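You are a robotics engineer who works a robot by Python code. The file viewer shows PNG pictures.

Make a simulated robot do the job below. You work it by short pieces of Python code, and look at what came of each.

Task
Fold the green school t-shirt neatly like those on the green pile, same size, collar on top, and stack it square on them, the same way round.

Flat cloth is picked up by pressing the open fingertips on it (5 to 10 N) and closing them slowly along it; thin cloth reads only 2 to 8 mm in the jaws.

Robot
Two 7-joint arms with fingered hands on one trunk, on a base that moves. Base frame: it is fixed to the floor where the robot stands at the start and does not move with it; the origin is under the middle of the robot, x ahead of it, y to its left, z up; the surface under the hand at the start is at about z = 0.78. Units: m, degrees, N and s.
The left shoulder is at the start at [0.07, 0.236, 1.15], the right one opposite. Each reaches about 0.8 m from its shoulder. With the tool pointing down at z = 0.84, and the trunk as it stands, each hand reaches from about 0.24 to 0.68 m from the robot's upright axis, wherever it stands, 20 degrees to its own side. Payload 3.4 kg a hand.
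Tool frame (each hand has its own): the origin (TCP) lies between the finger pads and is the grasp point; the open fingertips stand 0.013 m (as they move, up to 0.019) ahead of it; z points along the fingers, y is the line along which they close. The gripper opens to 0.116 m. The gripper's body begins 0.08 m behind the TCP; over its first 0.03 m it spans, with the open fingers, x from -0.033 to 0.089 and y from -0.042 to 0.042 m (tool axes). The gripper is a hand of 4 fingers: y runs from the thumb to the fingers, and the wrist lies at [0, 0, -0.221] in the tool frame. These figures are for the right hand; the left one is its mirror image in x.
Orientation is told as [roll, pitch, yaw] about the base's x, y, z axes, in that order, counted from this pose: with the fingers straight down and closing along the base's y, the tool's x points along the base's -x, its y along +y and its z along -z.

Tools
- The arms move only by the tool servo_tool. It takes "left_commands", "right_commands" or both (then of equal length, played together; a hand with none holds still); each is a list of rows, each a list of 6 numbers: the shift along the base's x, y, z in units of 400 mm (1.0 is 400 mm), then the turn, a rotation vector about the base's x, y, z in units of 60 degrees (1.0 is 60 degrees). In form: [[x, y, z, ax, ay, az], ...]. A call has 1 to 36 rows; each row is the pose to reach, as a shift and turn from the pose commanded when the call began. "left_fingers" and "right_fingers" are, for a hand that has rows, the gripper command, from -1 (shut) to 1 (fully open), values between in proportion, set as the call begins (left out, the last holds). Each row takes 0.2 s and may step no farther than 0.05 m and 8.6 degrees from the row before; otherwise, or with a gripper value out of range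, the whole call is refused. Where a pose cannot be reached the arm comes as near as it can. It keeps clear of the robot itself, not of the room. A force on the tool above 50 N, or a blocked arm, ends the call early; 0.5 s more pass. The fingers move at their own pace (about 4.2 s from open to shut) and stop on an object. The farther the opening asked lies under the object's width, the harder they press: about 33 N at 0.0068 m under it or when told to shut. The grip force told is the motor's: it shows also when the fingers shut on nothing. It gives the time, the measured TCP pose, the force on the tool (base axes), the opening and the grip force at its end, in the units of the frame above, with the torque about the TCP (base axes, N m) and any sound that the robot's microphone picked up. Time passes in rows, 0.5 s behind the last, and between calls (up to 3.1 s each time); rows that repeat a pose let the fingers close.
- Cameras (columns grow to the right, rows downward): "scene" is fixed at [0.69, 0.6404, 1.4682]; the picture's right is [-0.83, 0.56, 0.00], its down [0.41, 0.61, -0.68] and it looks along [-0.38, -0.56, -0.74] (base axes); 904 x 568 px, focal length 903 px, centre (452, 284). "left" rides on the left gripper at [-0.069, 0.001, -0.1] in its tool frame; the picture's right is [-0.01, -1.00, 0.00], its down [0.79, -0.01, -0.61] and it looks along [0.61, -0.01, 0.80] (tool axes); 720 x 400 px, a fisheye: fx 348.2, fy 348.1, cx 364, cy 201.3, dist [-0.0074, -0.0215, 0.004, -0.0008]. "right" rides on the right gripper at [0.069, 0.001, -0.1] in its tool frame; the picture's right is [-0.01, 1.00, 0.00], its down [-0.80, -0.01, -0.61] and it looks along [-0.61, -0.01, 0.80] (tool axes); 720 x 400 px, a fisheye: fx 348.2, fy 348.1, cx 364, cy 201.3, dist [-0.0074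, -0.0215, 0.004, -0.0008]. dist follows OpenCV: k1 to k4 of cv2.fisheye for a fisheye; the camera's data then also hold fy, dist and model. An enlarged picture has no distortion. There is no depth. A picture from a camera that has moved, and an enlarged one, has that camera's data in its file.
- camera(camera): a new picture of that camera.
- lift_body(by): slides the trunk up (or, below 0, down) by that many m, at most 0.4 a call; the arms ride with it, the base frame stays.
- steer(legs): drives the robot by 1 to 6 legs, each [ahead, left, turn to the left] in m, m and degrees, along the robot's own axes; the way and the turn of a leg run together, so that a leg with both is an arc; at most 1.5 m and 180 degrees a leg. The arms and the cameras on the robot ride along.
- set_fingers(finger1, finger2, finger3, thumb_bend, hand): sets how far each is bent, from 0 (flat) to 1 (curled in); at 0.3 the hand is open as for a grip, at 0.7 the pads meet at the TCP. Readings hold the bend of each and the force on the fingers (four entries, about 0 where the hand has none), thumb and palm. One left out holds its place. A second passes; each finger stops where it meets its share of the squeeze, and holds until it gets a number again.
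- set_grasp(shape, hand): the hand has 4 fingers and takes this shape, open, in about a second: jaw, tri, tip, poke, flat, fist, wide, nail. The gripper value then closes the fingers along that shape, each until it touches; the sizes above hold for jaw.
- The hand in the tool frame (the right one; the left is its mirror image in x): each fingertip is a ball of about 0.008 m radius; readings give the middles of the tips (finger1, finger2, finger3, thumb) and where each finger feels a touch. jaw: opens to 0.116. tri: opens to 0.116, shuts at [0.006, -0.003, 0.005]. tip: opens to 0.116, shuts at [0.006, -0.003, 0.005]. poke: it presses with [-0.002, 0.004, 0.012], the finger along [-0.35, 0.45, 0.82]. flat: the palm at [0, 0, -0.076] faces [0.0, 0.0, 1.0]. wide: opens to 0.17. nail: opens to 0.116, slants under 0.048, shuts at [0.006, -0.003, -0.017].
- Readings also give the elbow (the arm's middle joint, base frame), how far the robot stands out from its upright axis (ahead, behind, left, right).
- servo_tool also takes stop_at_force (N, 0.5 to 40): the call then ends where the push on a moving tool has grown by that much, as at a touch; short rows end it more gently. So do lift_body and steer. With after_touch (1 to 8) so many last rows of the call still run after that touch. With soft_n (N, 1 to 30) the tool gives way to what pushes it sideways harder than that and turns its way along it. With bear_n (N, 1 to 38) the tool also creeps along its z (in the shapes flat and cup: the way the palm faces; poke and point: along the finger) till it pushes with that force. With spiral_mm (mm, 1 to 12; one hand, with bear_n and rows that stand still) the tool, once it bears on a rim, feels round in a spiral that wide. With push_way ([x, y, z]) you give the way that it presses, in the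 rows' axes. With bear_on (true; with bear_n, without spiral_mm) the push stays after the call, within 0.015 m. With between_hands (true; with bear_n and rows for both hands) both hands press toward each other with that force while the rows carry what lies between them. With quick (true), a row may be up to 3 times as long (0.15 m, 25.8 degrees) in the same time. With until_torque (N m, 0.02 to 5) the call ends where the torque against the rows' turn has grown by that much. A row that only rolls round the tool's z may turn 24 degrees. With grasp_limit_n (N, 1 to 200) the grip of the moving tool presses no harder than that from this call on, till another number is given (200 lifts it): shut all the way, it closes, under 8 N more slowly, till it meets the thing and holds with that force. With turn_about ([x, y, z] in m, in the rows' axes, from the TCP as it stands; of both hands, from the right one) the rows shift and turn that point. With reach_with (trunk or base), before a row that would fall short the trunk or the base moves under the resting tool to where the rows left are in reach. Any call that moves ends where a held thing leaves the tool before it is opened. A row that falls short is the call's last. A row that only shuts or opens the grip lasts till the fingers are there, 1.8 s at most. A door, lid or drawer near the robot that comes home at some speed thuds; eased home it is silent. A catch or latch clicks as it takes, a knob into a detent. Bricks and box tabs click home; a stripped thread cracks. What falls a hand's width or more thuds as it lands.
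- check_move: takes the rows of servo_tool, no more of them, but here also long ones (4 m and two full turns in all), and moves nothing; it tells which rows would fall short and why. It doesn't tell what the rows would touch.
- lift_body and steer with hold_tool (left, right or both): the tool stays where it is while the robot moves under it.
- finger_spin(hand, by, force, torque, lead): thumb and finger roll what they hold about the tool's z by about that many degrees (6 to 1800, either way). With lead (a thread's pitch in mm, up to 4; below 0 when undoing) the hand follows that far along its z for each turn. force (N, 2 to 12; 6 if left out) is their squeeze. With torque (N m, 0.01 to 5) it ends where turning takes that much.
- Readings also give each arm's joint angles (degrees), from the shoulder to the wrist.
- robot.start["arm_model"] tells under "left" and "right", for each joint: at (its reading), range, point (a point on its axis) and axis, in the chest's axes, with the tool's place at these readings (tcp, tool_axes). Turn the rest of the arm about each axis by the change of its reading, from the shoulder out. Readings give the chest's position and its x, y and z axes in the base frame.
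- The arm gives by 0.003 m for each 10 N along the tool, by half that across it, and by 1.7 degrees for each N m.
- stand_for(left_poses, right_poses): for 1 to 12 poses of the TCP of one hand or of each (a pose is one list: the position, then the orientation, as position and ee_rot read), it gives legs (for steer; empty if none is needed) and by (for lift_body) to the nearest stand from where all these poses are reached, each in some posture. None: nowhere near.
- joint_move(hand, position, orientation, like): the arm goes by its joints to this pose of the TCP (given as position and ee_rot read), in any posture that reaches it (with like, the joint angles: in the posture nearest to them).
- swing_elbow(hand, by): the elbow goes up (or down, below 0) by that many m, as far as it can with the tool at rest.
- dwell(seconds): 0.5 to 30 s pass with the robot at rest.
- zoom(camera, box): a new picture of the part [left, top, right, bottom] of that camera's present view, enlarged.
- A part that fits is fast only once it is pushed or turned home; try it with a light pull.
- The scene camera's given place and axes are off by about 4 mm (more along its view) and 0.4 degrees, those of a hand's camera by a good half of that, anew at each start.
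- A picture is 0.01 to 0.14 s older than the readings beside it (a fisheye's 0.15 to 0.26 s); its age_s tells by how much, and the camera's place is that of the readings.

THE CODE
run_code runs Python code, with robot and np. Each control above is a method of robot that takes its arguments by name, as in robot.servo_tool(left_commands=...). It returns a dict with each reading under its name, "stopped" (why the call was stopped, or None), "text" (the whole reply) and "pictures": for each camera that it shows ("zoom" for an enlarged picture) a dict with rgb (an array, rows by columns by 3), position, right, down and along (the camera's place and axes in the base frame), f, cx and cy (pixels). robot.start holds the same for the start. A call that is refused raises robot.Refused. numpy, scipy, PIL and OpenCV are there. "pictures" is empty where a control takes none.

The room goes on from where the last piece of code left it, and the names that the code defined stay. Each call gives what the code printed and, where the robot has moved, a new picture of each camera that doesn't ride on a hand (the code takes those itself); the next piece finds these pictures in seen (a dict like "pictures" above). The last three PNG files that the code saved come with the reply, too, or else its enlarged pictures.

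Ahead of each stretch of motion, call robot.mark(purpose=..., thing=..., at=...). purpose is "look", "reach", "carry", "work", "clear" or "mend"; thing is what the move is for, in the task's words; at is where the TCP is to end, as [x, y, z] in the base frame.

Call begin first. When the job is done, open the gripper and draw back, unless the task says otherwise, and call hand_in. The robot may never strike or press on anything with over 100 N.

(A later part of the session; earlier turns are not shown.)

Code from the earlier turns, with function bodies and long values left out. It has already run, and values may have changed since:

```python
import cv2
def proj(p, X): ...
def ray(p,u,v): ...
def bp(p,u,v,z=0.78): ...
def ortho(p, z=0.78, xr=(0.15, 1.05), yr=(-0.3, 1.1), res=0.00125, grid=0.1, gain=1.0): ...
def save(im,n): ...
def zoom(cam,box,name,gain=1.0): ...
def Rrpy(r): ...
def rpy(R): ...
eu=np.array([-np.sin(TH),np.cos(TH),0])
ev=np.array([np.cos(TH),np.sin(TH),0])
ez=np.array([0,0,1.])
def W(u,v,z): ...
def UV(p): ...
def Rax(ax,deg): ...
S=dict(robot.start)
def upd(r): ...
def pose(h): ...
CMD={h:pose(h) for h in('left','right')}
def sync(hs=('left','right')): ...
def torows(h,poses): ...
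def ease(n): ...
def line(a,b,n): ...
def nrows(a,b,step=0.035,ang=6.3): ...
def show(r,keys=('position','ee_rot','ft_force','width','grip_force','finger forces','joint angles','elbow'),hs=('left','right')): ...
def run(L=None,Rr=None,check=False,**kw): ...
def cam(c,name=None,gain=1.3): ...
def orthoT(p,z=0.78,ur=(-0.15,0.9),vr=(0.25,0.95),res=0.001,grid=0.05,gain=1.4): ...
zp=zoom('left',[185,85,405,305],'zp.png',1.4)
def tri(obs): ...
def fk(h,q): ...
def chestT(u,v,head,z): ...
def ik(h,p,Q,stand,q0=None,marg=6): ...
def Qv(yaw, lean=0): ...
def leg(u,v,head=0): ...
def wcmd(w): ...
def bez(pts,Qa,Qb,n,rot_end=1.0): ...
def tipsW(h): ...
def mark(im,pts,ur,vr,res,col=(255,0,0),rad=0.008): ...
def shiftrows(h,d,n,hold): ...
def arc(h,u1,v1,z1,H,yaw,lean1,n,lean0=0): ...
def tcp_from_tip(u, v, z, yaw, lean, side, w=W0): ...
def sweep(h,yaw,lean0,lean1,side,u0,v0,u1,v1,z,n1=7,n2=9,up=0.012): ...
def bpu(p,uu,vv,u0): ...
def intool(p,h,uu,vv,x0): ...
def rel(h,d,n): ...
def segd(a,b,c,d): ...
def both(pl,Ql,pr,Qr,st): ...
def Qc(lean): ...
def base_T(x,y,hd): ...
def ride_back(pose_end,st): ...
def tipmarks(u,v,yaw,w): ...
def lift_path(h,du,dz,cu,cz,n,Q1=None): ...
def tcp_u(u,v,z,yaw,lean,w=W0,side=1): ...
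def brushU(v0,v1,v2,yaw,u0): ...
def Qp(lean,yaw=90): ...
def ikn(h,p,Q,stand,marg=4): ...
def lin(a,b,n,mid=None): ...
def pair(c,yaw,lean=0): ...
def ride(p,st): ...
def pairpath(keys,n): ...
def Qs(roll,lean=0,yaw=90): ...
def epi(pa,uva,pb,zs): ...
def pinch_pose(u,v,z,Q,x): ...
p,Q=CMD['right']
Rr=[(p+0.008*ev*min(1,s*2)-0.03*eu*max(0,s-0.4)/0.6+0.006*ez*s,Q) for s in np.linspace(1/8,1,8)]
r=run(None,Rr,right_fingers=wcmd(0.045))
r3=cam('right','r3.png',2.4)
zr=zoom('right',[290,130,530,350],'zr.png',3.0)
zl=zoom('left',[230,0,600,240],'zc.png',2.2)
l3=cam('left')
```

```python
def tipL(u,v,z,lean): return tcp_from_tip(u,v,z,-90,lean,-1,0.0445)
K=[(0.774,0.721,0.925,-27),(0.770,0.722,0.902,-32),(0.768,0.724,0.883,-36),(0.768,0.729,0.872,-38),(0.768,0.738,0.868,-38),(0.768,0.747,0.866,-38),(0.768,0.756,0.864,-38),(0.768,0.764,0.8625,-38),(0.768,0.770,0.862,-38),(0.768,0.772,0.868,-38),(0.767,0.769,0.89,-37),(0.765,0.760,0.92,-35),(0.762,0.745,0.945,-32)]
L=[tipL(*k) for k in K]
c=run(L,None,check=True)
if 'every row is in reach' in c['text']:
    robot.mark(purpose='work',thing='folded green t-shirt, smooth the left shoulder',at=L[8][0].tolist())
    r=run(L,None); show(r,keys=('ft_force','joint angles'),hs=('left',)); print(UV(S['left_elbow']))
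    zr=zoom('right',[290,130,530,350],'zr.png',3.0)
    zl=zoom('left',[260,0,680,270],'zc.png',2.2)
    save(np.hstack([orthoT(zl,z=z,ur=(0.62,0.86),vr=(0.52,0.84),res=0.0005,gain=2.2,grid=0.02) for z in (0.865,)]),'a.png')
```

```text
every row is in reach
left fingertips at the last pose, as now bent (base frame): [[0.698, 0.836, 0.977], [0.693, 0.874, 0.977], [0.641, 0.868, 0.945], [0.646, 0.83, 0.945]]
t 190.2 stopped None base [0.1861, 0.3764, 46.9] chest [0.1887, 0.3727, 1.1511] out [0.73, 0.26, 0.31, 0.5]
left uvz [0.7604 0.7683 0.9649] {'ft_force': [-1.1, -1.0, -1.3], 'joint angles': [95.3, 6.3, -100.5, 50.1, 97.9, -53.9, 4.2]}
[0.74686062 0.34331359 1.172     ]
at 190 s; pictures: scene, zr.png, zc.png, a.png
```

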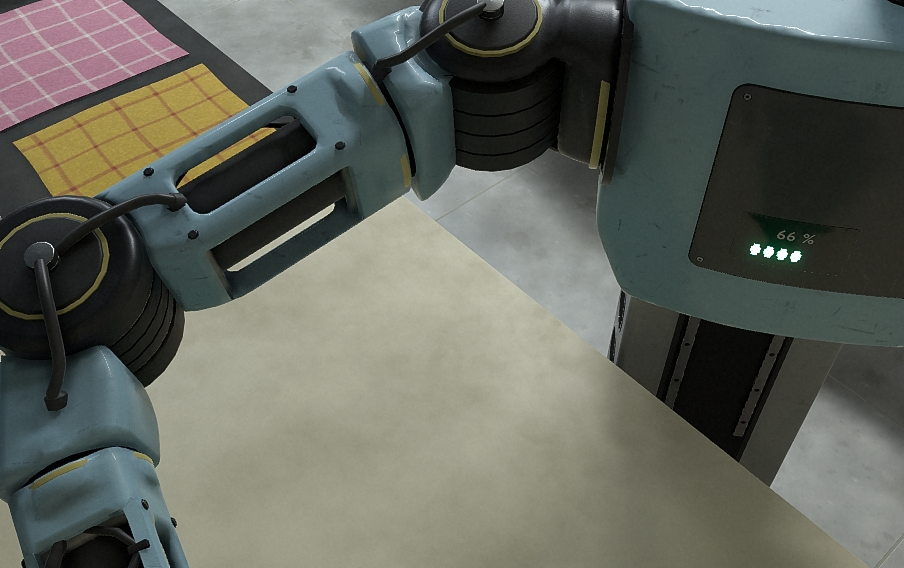

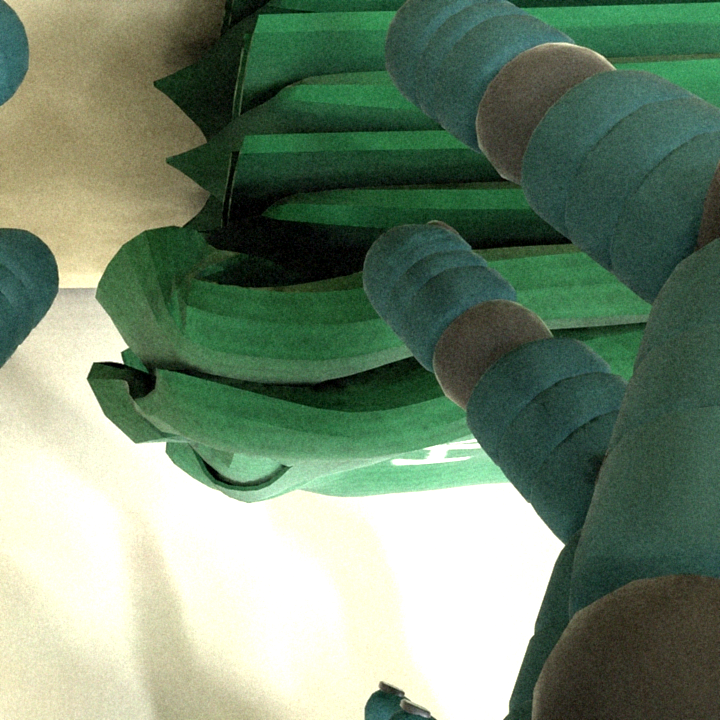

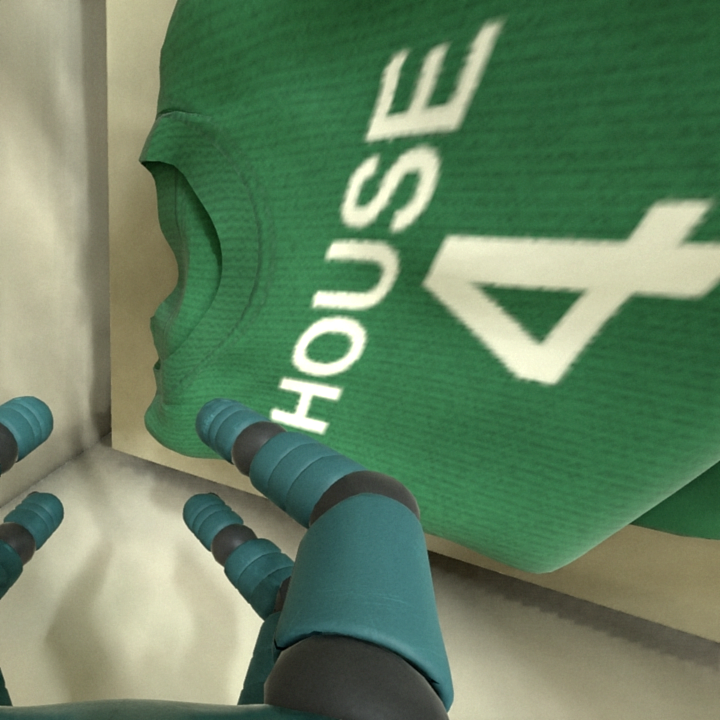

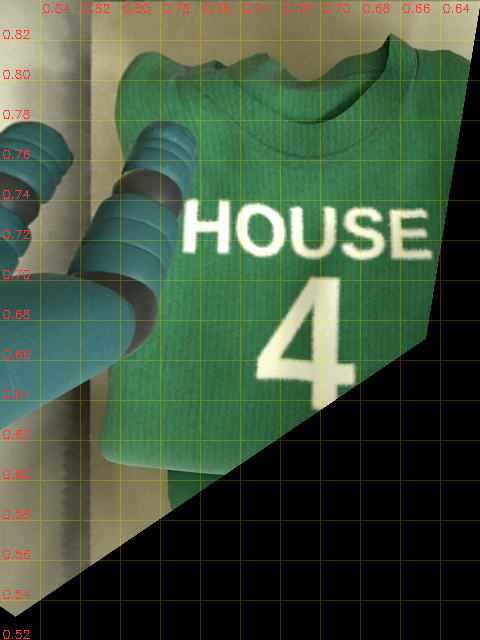

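```python
import inspect, time
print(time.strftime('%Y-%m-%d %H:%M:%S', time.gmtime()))
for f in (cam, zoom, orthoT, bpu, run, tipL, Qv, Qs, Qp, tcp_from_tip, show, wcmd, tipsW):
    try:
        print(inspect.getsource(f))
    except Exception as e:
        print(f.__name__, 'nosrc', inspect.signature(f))
pl = cam('left','l_now',1.0)
pr = cam('right','r_now',1.0)
```

```text
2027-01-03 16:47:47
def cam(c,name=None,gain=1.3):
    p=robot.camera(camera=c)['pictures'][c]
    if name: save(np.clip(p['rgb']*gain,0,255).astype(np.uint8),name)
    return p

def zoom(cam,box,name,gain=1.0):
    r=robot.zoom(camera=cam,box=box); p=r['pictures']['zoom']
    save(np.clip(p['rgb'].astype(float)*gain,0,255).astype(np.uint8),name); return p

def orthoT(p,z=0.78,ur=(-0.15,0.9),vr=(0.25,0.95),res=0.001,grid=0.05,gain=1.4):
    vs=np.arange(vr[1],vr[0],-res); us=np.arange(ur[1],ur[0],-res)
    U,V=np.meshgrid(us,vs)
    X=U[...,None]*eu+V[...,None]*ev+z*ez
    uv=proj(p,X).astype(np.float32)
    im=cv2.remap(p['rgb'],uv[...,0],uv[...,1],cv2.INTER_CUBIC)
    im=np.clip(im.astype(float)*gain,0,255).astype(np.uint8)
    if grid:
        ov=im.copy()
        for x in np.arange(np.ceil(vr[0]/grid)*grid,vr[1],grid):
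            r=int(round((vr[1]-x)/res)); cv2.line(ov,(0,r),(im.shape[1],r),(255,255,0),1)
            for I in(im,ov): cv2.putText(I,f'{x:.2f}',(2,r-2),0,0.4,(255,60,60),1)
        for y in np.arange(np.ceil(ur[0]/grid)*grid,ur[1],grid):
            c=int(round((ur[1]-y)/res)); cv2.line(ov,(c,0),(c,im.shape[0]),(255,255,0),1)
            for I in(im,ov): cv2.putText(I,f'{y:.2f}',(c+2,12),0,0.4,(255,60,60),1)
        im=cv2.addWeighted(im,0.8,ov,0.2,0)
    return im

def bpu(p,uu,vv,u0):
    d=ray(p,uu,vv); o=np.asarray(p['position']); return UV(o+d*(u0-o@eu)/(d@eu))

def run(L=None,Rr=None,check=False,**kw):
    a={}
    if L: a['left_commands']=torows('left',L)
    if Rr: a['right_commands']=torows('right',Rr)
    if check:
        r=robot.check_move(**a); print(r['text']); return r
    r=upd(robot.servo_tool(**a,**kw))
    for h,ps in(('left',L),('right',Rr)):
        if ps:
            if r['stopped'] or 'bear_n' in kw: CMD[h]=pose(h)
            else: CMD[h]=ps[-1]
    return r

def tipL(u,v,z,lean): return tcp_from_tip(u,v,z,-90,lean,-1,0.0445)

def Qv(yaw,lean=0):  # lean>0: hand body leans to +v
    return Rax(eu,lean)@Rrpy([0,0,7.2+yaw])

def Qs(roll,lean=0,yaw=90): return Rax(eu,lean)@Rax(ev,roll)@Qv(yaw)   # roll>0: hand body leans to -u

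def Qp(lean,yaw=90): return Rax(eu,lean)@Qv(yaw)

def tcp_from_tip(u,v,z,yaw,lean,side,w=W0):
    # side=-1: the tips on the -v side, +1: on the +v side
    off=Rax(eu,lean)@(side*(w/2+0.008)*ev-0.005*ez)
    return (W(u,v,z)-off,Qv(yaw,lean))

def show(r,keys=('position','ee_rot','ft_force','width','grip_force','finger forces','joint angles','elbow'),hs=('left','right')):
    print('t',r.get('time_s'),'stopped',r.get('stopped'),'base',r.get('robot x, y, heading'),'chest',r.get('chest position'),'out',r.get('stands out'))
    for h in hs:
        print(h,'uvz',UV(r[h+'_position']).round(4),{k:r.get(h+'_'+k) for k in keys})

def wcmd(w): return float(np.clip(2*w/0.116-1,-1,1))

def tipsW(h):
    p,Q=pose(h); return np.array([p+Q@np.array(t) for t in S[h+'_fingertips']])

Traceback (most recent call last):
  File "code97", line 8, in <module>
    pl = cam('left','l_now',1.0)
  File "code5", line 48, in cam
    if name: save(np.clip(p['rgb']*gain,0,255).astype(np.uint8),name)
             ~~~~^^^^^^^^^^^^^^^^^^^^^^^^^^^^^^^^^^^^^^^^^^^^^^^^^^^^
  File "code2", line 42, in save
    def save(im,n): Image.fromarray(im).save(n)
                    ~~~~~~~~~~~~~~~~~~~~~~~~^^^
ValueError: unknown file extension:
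at 190 s; pictures: none, as the robot has not moved
```

```python
pl = cam('left','l_now.png',1.2)
pr = cam('right','r_now.png',1.2)
save(orthoT(pl,0.865,(0.52,0.9),(0.5,0.92),0.0005,0.05,1.3),'ol.png')
show(S)
```

```text
t 190.2 stopped None base [0.1861, 0.3764, 46.9] chest [0.1887, 0.3727, 1.1511] out [0.73, 0.26, 0.31, 0.5]
left uvz [0.7604 0.7683 0.9649] {'position': [0.6669, 0.8507, 0.9649], 'ee_rot': [31.9, 0.2, -82.7], 'ft_force': [-1.1, -1.0, -1.3], 'width': 0.0443, 'grip_force': 0.1, 'finger forces': [0.0, 0.1, 0.0, 0.0, 0.0, 0.1], 'joint angles': [95.3, 6.3, -100.5, 50.1, 97.9, -53.9, 4.2], 'elbow': [0.247, 0.784, 1.172]}
right uvz [0.5749 0.8003 0.8489] {'position': [0.7219, 0.6707, 0.8489], 'ee_rot': [0.0, -34.1, 97.3], 'ft_force': [0.4, 0.8, -0.5], 'width': 0.0451, 'grip_force': 0.1, 'finger forces': [0.0, 0.0, 0.0, 0.0, 0.0, 0.0], 'joint angles': [75.5, 53.1, -90.9, 89.4, 91.7, -44.5, -108.5], 'elbow': [0.676, 0.254, 1.104]}
at 190 s; pictures: l_now.png, r_now.png, ol.png
```

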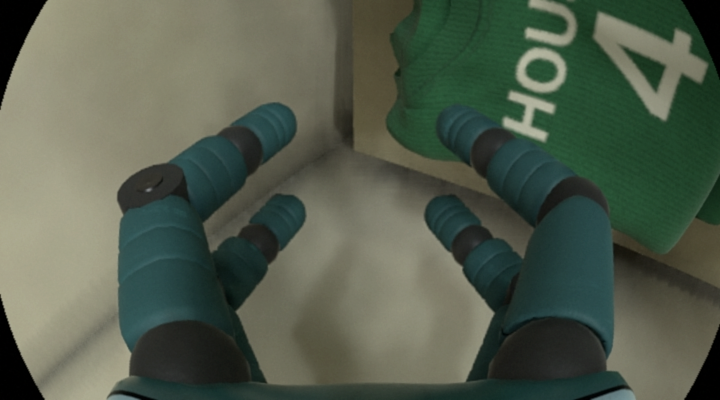

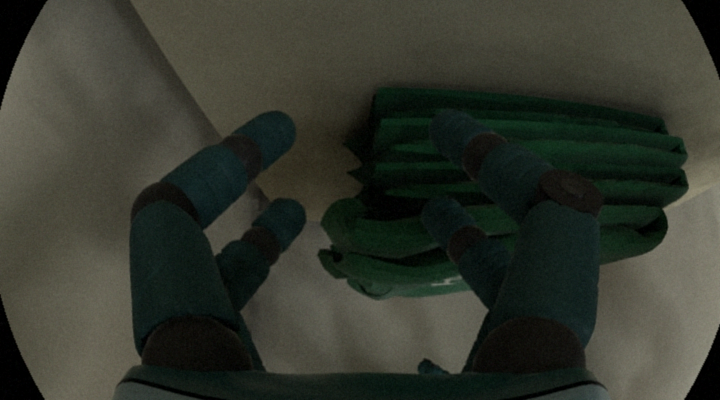

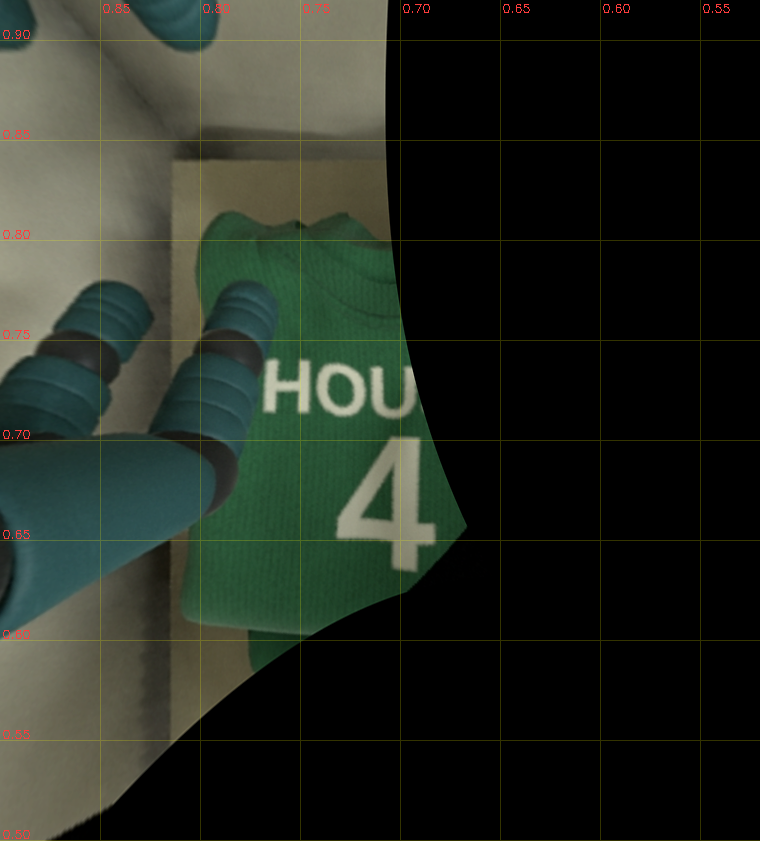

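```python
z1=zoom('right',[590,100,720,290],'z1.png',2.2)
z2=zoom('right',[295,70,455,310],'z2.png',2.2)
z3=zoom('left',[560,120,720,290],'z3.png',1.3)
print(z1['rgb'].shape,z2['rgb'].shape,z3['rgb'].shape)
print(UV(pl['position']),UV(pr['position']))
```

```text
(720, 720, 3) (720, 720, 3) (720, 720, 3)
[0.690965   0.71715587 1.0499    ] [0.46165343 0.79936374 0.8932    ]
at 190 s; pictures: z1.png, z2.png, z3.png
```

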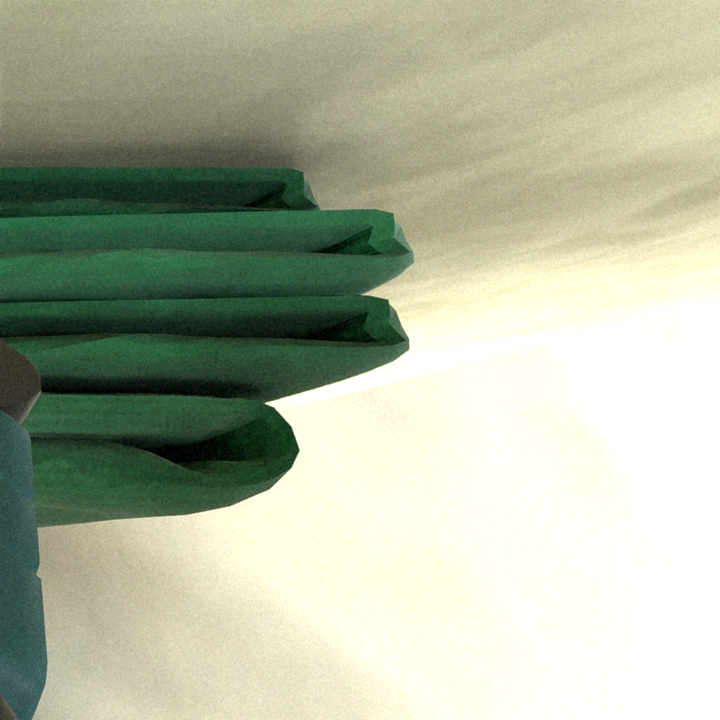

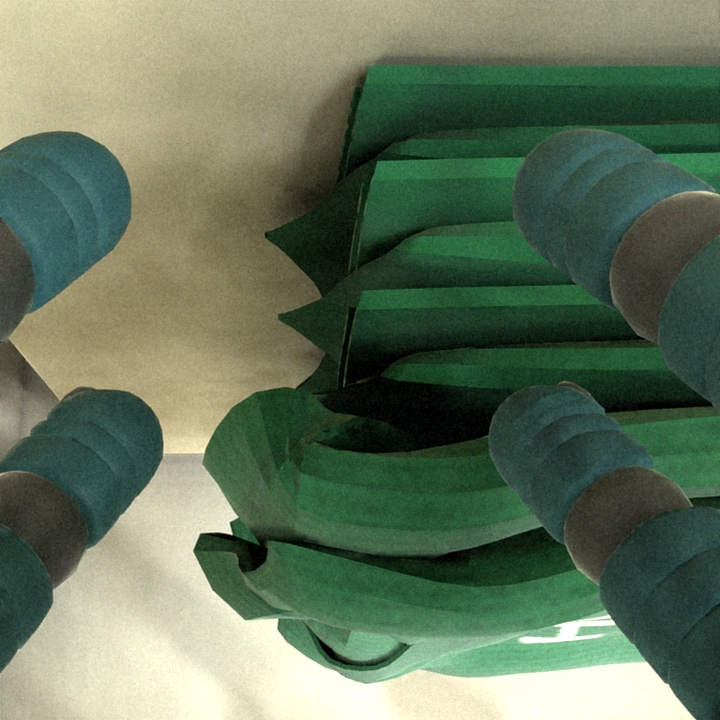

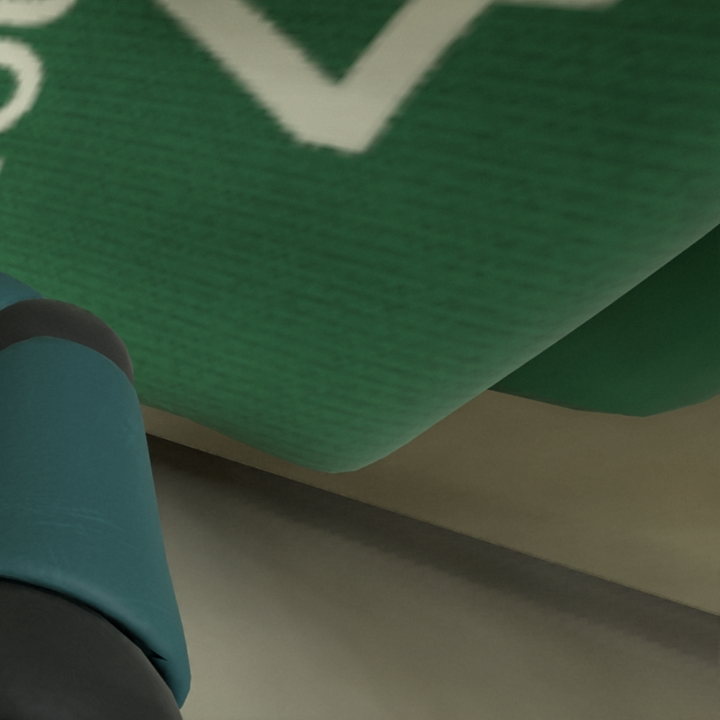

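```python
for u0 in (0.606,0.612,0.62):
    print(u0,'mine fold',bpu(z1,298,450,u0).round(3),'pile3',bpu(z1,409,343,u0).round(3),'pile2',bpu(z1,413,258,u0).round(3),'pile1',bpu(z1,318,208,u0).round(3))
    print('   mine hem',bpu(z2,203,460,u0).round(3),'shoulder',bpu(z2,194,550,u0).round(3),'pile hems',bpu(z2,360,292,u0).round(3),bpu(z2,376,162,u0).round(3),bpu(z2,369,67,u0).round(3))
for z in (0.85,0.86,0.87):
    print(z,'mine near-left corner',UV(bp(z3,335,472,z)).round(3),'fold mid',UV(bp(z3,715,228,z)).round(3))
for z in (0.82,0.83,0.84):
    print(z,'pile near-left corner',UV(bp(z3,645,415,z)).round(3),UV(bp(z3,495,390,z)).round(3))
show(S)
```

```text
0.606 mine fold [0.606 0.62  0.863] pile3 [0.606 0.583 0.836] pile2 [0.606 0.571 0.813] pile1 [0.606 0.589 0.798]
   mine hem [0.606 0.819 0.855] shoulder [0.606 0.82  0.869] pile hems [0.606 0.794 0.827] [0.606 0.791 0.803] [0.606 0.792 0.784]
0.612 mine fold [0.612 0.612 0.861] pile3 [0.612 0.574 0.834] pile2 [0.612 0.562 0.81 ] pile1 [0.612 0.58  0.794]
   mine hem [0.612 0.819 0.853] shoulder [0.612 0.82  0.868] pile hems [0.612 0.794 0.824] [0.612 0.791 0.799] [0.612 0.791 0.779]
0.62 mine fold [0.62  0.602 0.86 ] pile3 [0.62  0.562 0.831] pile2 [0.62  0.549 0.806] pile1 [0.62  0.569 0.789]
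   mine hem [0.62  0.821 0.851] shoulder [0.62  0.822 0.866] pile hems [0.62  0.794 0.821] [0.62  0.79  0.794] [0.62  0.791 0.773]
0.85 mine near-left corner [0.819 0.604 0.85 ] fold mid [0.74  0.593 0.85 ]
0.86 mine near-left corner [0.812 0.61  0.86 ] fold mid [0.738 0.599 0.86 ]
0.87 mine near-left corner [0.806 0.615 0.87 ] fold mid [0.735 0.605 0.87 ]
0.82 pile near-left corner [0.794 0.552 0.82 ] [0.797 0.577 0.82 ]
0.83 pile near-left corner [0.79 0.56 0.83] [0.792 0.583 0.83 ]
0.84 pile near-left corner [0.785 0.567 0.84 ] [0.788 0.589 0.84 ]
t 190.2 stopped None base [0.1861, 0.3764, 46.9] chest [0.1887, 0.3727, 1.1511] out [0.73, 0.26, 0.31, 0.5]
left uvz [0.7604 0.7683 0.9649] {'position': [0.6669, 0.8507, 0.9649], 'ee_rot': [31.9, 0.2, -82.7], 'ft_force': [-1.1, -1.0, -1.3], 'width': 0.0443, 'grip_force': 0.1, 'finger forces': [0.0, 0.1, 0.0, 0.0, 0.0, 0.1], 'joint angles': [95.3, 6.3, -100.5, 50.1, 97.9, -53.9, 4.2], 'elbow': [0.247, 0.784, 1.172]}
right uvz [0.5749 0.8003 0.8489] {'position': [0.7219, 0.6707, 0.8489], 'ee_rot': [0.0, -34.1, 97.3], 'ft_force': [0.4, 0.8, -0.5], 'width': 0.0451, 'grip_force': 0.1, 'finger forces': [0.0, 0.0, 0.0, 0.0, 0.0, 0.0], 'joint angles': [75.5, 53.1, -90.9, 89.4, 91.7, -44.5, -108.5], 'elbow': [0.676, 0.254, 1.104]}
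at 190 s; pictures: none, as the robot has not moved
```

```python
import os,glob
print(sorted([(int(os.path.getmtime(f))%100000,f) for f in glob.glob('*.png')]))
for k,v in list(globals().items()):
    if isinstance(v,dict) and 'rgb' in v and 'position' in v:
        print(k,v['rgb'].shape,UV(v['position']).round(3),UV(np.array(v['along'])).round(2))
```

```text
[(87168, 'left0.png'), (87169, 'right0.png'), (87169, 'scene0.png'), (87196, 'o_left.png'), (87197, 'o_right.png'), (87197, 'o_scene.png'), (87274, 'z4.png'), (87275, 'b.png'), (87472, 'z5.png'), (87496, 'l1.png'), (87497, 'r1.png'), (87508, 'zp.png'), (87565, 'zs2.png'), (87748, 'zh.png'), (87762, 'l2.png'), (87763, 'r2.png'), (88081, 'r4.png'), (88336, 'zb2.png'), (88858, 'r7.png'), (88995, 'l8.png'), (88996, 'r8.png'), (89284, 'l4.png'), (89376, 'zs.png'), (89761, 'l10.png'), (89781, 'l11.png'), (90635, 'l5.png'), (90636, 'r5.png'), (90760, 'l6.png'), (90961, 'zb.png'), (91129, 'r6.png'), (91248, 'r11.png'), (91853, 'za.png'), (92897, 'l3.png'), (94579, 'zr0.png'), (94620, 'r3.png'), (94644, 'zr2.png'), (94738, 'zr.png'), (94739, 'a.png'), (94739, 'zc.png'), (94874, 'l_now.png'), (94875, 'ol.png'), (94875, 'r_now.png'), (94884, 'z1.png'), (94885, 'z2.png'), (94886, 'z3.png')]
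z1 (720, 720, 3) [0.462 0.799 0.893] [ 0.95  0.   -0.32]
z2 (720, 720, 3) [0.462 0.799 0.893] [ 0.95  0.   -0.32]
z3 (720, 720, 3) [0.691 0.717 1.05 ] [ 0.61  0.41 -0.68]
z4 (720, 720, 3) [-0.078  0.447  1.107] [-0.08  0.6  -0.8 ]
z5 (720, 720, 3) [0.349 0.529 1.195] [ 0.07 -0.61 -0.79]
sc0 (568, 904, 3) [0.549 0.765 1.468] [-0.51 -0.44 -0.74]
l1 (400, 720, 3) [0.432 0.59  1.18 ] [ 0.6  -0.01 -0.8 ]
r1 (400, 720, 3) [-0.101  0.207  1.   ] [ 0.23  0.56 -0.8 ]
zp (720, 720, 3) [0.432 0.59  1.18 ] [ 0.6  -0.01 -0.8 ]
zr (720, 720, 3) [0.462 0.799 0.893] [ 0.95  0.   -0.32]
zs2 (720, 720, 3) [0.432 0.59  1.18 ] [ 0.6  -0.01 -0.8 ]
za (568, 904, 3) [0.549 0.765 1.468] [-0.51 -0.44 -0.74]
zb (568, 904, 3) [0.549 0.765 1.468] [-0.51 -0.44 -0.74]
zh (568, 904, 3) [0.549 0.765 1.468] [-0.51 -0.44 -0.74]
l2 (400, 720, 3) [0.247 0.371 0.913] [ 0.61 -0.01 -0.8 ]
r2 (400, 720, 3) [-0.089  0.451  0.912] [ 0.61  0.   -0.79]
l3 (400, 720, 3) [0.708 0.711 1.048] [ 0.61  0.29 -0.74]
r3 (400, 720, 3) [0.462 0.799 0.893] [ 0.95  0.   -0.32]
zc (720, 720, 3) [0.248 0.388 0.896] [ 0.61 -0.01 -0.79]
l4 (400, 720, 3) [0.237 0.541 0.902] [ 0.61  0.31 -0.73]
r4 (400, 720, 3) [-0.091  0.607  0.89 ] [ 0.61  0.43 -0.67]
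zl (720, 720, 3) [0.691 0.717 1.05 ] [ 0.61  0.41 -0.68]
l5 (400, 720, 3) [-0.042  0.742  0.928] [ 0.29 -0.6  -0.74]
r5 (400, 720, 3) [-0.028  0.45   0.931] [ 0.18  0.61 -0.77]
l6 (400, 720, 3) [-0.065  0.732  0.96 ] [ 0.04 -0.6  -0.8 ]
r6 (400, 720, 3) [-0.074  0.448  0.926] [ 0.16  0.61 -0.78]
zb2 (720, 720, 3) [-0.081  0.626  0.921] [ 0.6   0.2  -0.77]
r7 (400, 720, 3) [-0.075  0.523  0.903] [ 0.61  0.28 -0.75]
l7 (400, 720, 3) [0.249 0.708 0.921] [ 0.61  0.19 -0.77]
sc (568, 904, 3) [0.549 0.765 1.468] [-0.51 -0.44 -0.74]
zq (400, 720, 3) [-0.101  0.207  1.   ] [ 0.23  0.56 -0.8 ]
l8 (400, 720, 3) [0.257 0.704 0.929] [ 0.61 -0.01 -0.8 ]
r8 (400, 720, 3) [-0.068  0.623  0.931] [ 0.6   0.01 -0.8 ]
l9 (400, 720, 3) [0.236 0.813 0.929] [ 0.61 -0.   -0.8 ]
r9 (400, 720, 3) [-0.09   0.731  0.93 ] [ 0.6   0.01 -0.8 ]
l10 (400, 720, 3) [0.386 0.747 0.946] [ 0.09 -0.6  -0.79]
l11 (400, 720, 3) [-0.     0.608  0.946] [ 0.01  0.6  -0.8 ]
r11 (400, 720, 3) [-0.004  0.446  0.945] [-0.    0.61 -0.8 ]
zl2 (720, 720, 3) [0.708 0.711 1.048] [ 0.61  0.29 -0.74]
zr2 (720, 720, 3) [0.462 0.799 0.893] [ 0.95  0.   -0.32]
zw (720, 720, 3) [0.127 0.739 1.172] [ 0.38  0.48 -0.79]
zr_old (720, 720, 3) [0.501 0.737 0.955] [ 0.92  0.15 -0.36]
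zr0 (720, 720, 3) [0.492 0.791 0.887] [ 0.95  0.   -0.32]
pl (400, 720, 3) [0.691 0.717 1.05 ] [ 0.61  0.41 -0.68]
pr (400, 720, 3) [0.462 0.799 0.893] [ 0.95  0.   -0.32]
at 190 s; pictures: none, as the robot has not moved
```

```python
a=orthoT(zp,0.835,(0.55,0.87),(0.5,0.88),0.0006,0.05,1.3)
b=orthoT(l3,0.87,(0.55,0.87),(0.5,0.88),0.0006,0.05,1.3)
c=orthoT(pl,0.87,(0.55,0.87),(0.5,0.88),0.0006,0.05,1.3)
save(np.hstack([a,b,c]),'cmp.png')
def side(p,u0=0.612,vr=(0.52,0.88),zr_=(0.76,0.92),res=0.0003,gain=2.2):
    vs=np.arange(vr[0],vr[1],res); zs=np.arange(zr_[1],zr_[0],-res)
    V,Z=np.meshgrid(vs,zs)
    X=u0*eu+V[...,None]*ev+Z[...,None]*ez
    uv=proj(p,X).astype(np.float32)
    im=cv2.remap(p['rgb'],uv[...,0],uv[...,1],cv2.INTER_CUBIC)
    im=np.clip(im.astype(float)*gain,0,255).astype(np.uint8)
    for x in np.arange(0.55,vr[1],0.05):
        cc=int((x-vr[0])/res); cv2.line(im,(cc,0),(cc,12),(255,0,0),1); cv2.putText(im,f'{x:.2f}',(cc+2,24),0,0.45,(255,0,0),1)
    for x in np.arange(0.78,zr_[1],0.02):
        rr=int((zr_[1]-x)/res); cv2.line(im,(0,rr),(12,rr),(255,0,0),1); cv2.putText(im,f'{x:.2f}',(14,rr+4),0,0.45,(255,0,0),1)
    return im
save(np.vstack([side(r3),side(pr)]),'side.png')
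```

```text
at 190 s; pictures: cmp.png, side.png
```

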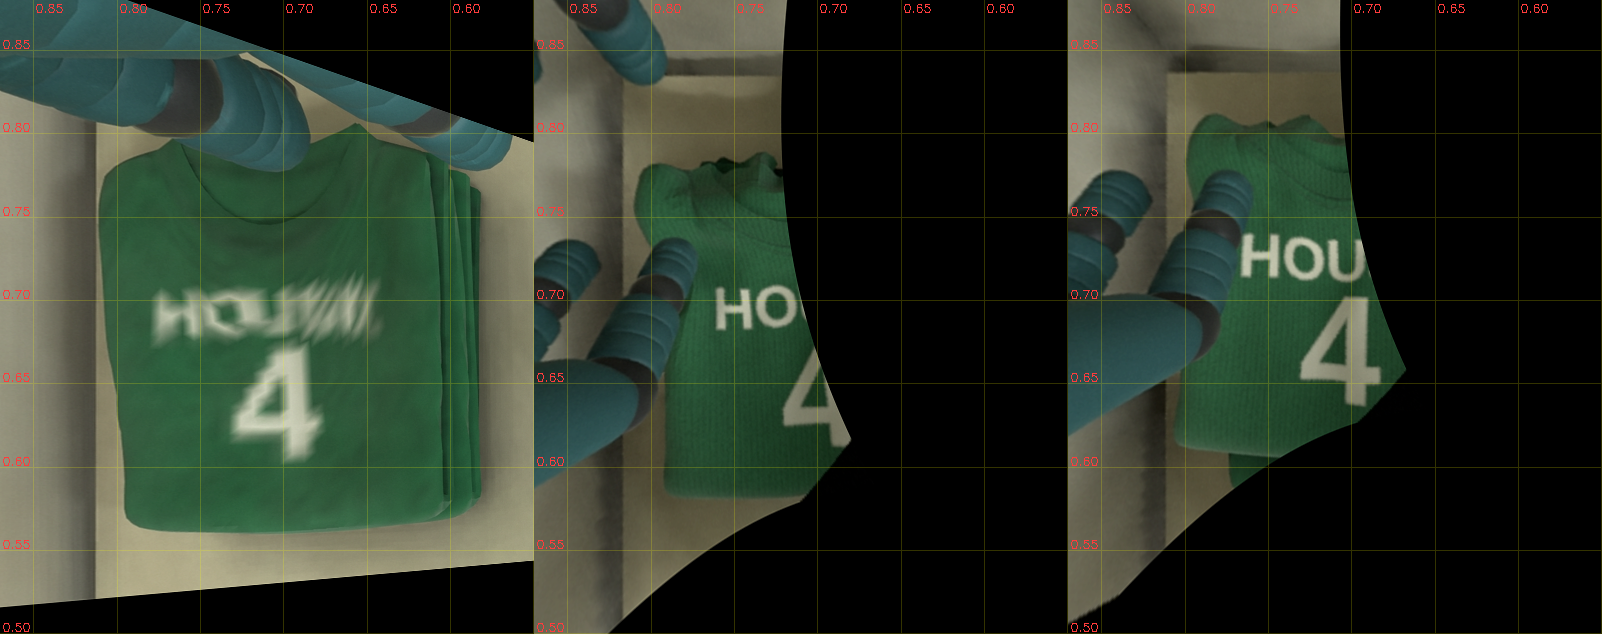

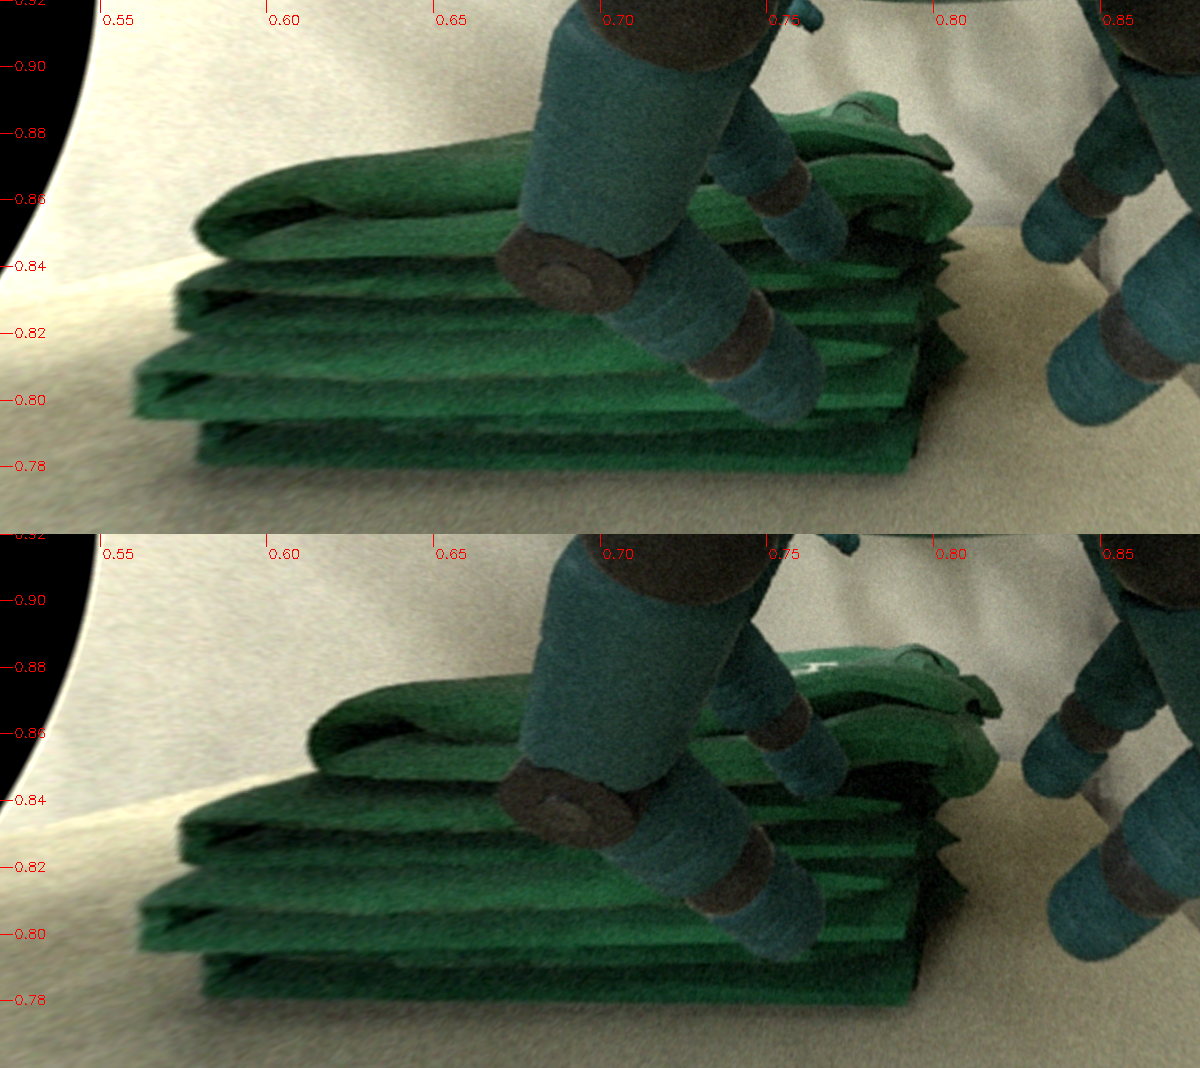

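```python
print(np.array([UV(t) for t in tipsW('left')]).round(4), S['left_fingertips'])
p0,Q0=CMD['left']
Qa=Qv(-90,0)
pa=W(0.728,0.675,0.892)
A=bez([p0,W(0.745,0.715,0.955),pa],Q0,Qa,7)
pb=W(0.728,0.675,0.869)
pc=W(0.714,0.642,0.869)
run(A+[(pb,Qa),(pc,Qv(-90+4,0))],None,check=True)
```

```text
[[0.7414 0.7977 0.9763]
 [0.779  0.7975 0.9766]
 [0.7794 0.7443 0.9453]
 [0.7408 0.7448 0.9445]] [[-0.019, 0.031, 0.0058], [0.0186, 0.031, 0.0056], [0.019, -0.0307, 0.004], [-0.0196, -0.0307, 0.0048]]
every row is in reach
left fingertips at the last pose, as now bent (base frame): [[0.582, 0.776, 0.864], [0.574, 0.813, 0.864], [0.514, 0.801, 0.864], [0.522, 0.764, 0.864]]
at 190 s; pictures: scene
```

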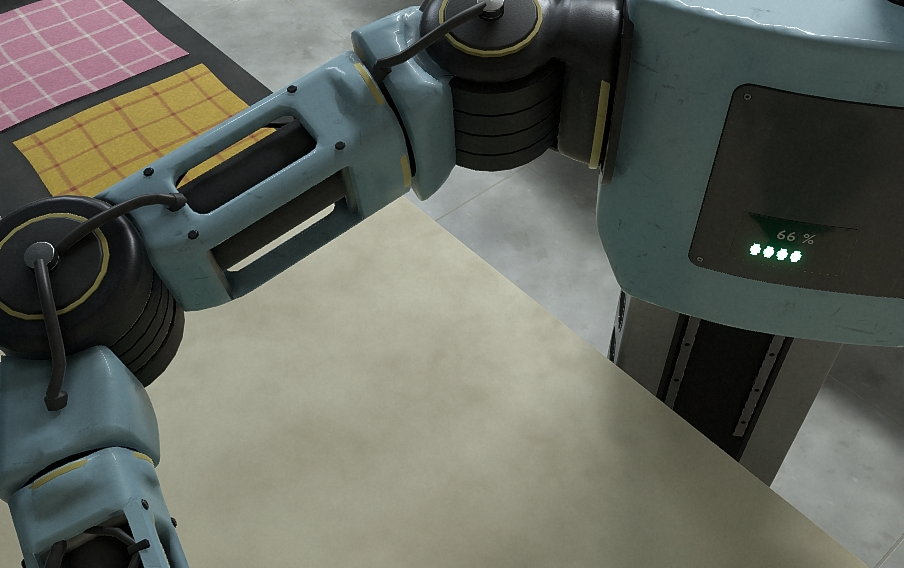

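```python
st=(0.35,0.232,39.7,1.15)
try:
    for p,Q in ((p0,Q0),(pa,Qa),(pb,Qa),(pc,Qv(-86,0))):
        q,e,el,wr=ikn('left',p,Q,st); print(q.round(0),round(e,2),el.round(3),wr.round(3))
except Exception as ex: print('ik',ex)
```

```text
[  96.    5. -102.   48.  101.  -53.    3.] 0.01 [0.745 0.347 1.172] [0.762 0.651 1.153]
[  92.   -5. -107.   38.  105.  -81.    1.] 0.0 [0.708 0.373 1.153] [0.728 0.675 1.113]
[  90.   -6. -108.   36.  105.  -79.    1.] 0.0 [0.704 0.375 1.14 ] [0.728 0.675 1.09 ]
[  92.    6. -107.   59.  101.  -77.   16.] 0.0 [0.748 0.346 1.153] [0.714 0.642 1.09 ]
at 190 s; pictures: none, as the robot has not moved
```

```python
robot.mark(purpose='mend',thing='green school t-shirt',at=list(map(float,W(0.728,0.675,0.866))))
r=run(A,None)
r=run(line(CMD['left'],(W(0.728,0.675,0.866),Qa),5),None,stop_at_force=3)
show(r,hs=('left',))
print(np.array([UV(t) for t in tipsW('left')]).round(4))
pl2=cam('left','l_now.png',1.2); pr2=cam('right')
save(np.vstack([side(pr),side(pr2)]),'side.png')
save(orthoT(pl2,0.86,(0.62,0.9),(0.5,0.88),0.0006,0.05,1.3),'ol.png')
```

```text
t 193.9 stopped None base [0.1861, 0.3764, 46.9] chest [0.1886, 0.3722, 1.1511] out [0.65, 0.26, 0.29, 0.5]
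left uvz [0.7265 0.6751 0.8667] {'position': [0.5787, 0.8054, 0.8667], 'ee_rot': [0.0, 0.3, -82.7], 'ft_force': [1.1, -0.2, 1.9], 'width': 0.0441, 'grip_force': 0.0, 'finger forces': [0.1, 0.0, 0.0, 0.1, 0.1, 0.0], 'joint angles': [88.6, -3.8, -104.2, 39.0, 99.8, -79.9, 2.6], 'elbow': [0.279, 0.749, 1.138]}
[[0.7076 0.7061 0.8608]
 [0.7452 0.706  0.8612]
 [0.7455 0.6443 0.8628]
 [0.7069 0.6444 0.8618]]
at 194 s; pictures: scene, l_now.png, side.png, ol.png
```

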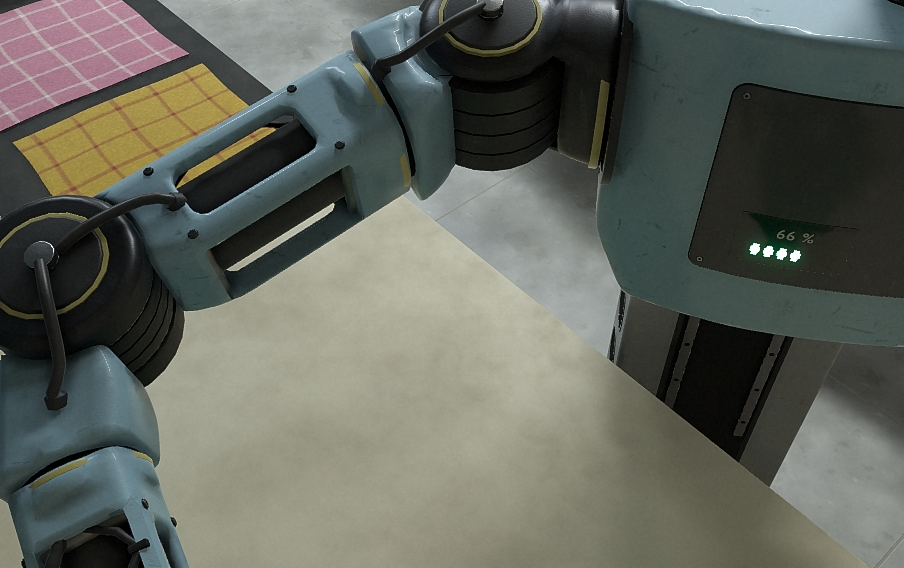

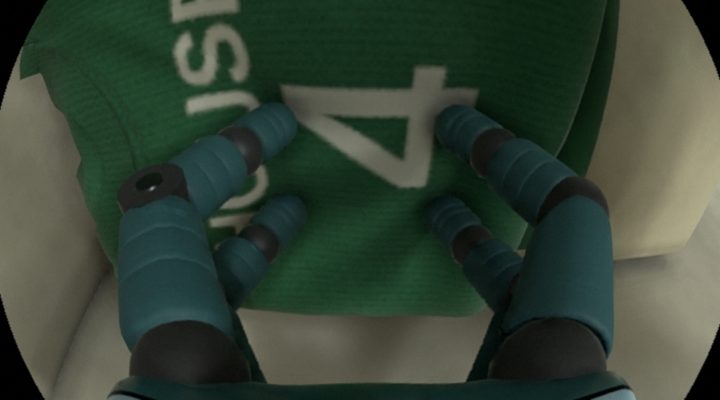

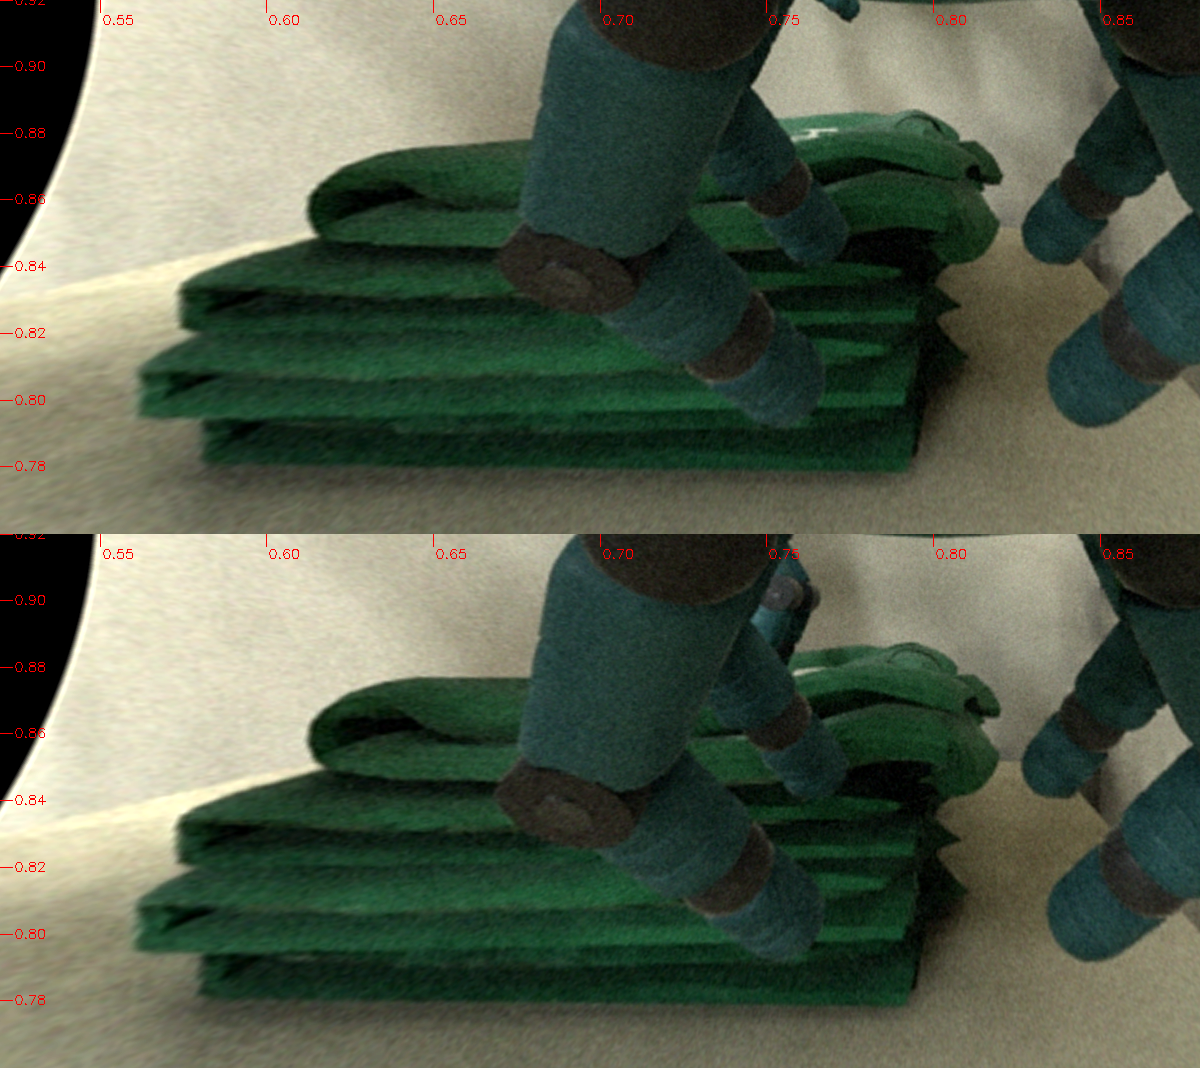

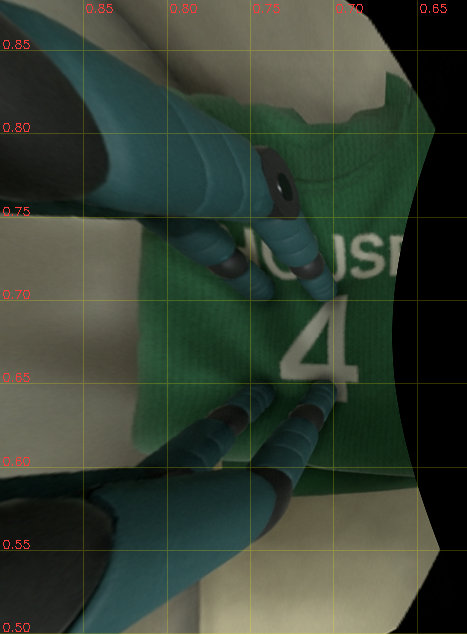

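```python
robot.mark(purpose='mend',thing='green school t-shirt',at=list(map(float,W(0.720,0.656,0.863))))
P1=[(W(0.728,0.675,0.8635),Qa)]+line((W(0.728,0.675,0.863),Qa),(W(0.720,0.656,0.863),Qv(-87.6,0)),5)
r=run(P1,None,stop_at_force=9)
show(r,hs=('left',))
pl3=cam('left','l_now.png',1.2); pr3=cam('right')
save(np.vstack([side(pr2),side(pr3)]),'side.png')
save(np.hstack([orthoT(p,0.86,(0.62,0.9),(0.5,0.88),0.0006,0.05,1.3) for p in (pl2,pl3)]),'ol.png')
```

```text
t 196.1 stopped None base [0.1861, 0.3764, 46.9] chest [0.1888, 0.3723, 1.151] out [0.64, 0.26, 0.3, 0.5]
left uvz [0.7189 0.6565 0.8643] {'position': [0.5612, 0.7955, 0.8643], 'ee_rot': [-0.2, 0.1, -80.4], 'ft_force': [2.4, 0.5, 2.9], 'width': 0.0462, 'grip_force': 0.2, 'finger forces': [0.0, 0.0, 0.0, 0.0, 0.0, 0.0], 'joint angles': [91.3, 2.2, -107.4, 51.9, 101.7, -77.3, 10.9], 'elbow': [0.26, 0.772, 1.149]}
at 197 s; pictures: scene, l_now.png, side.png, ol.png
```

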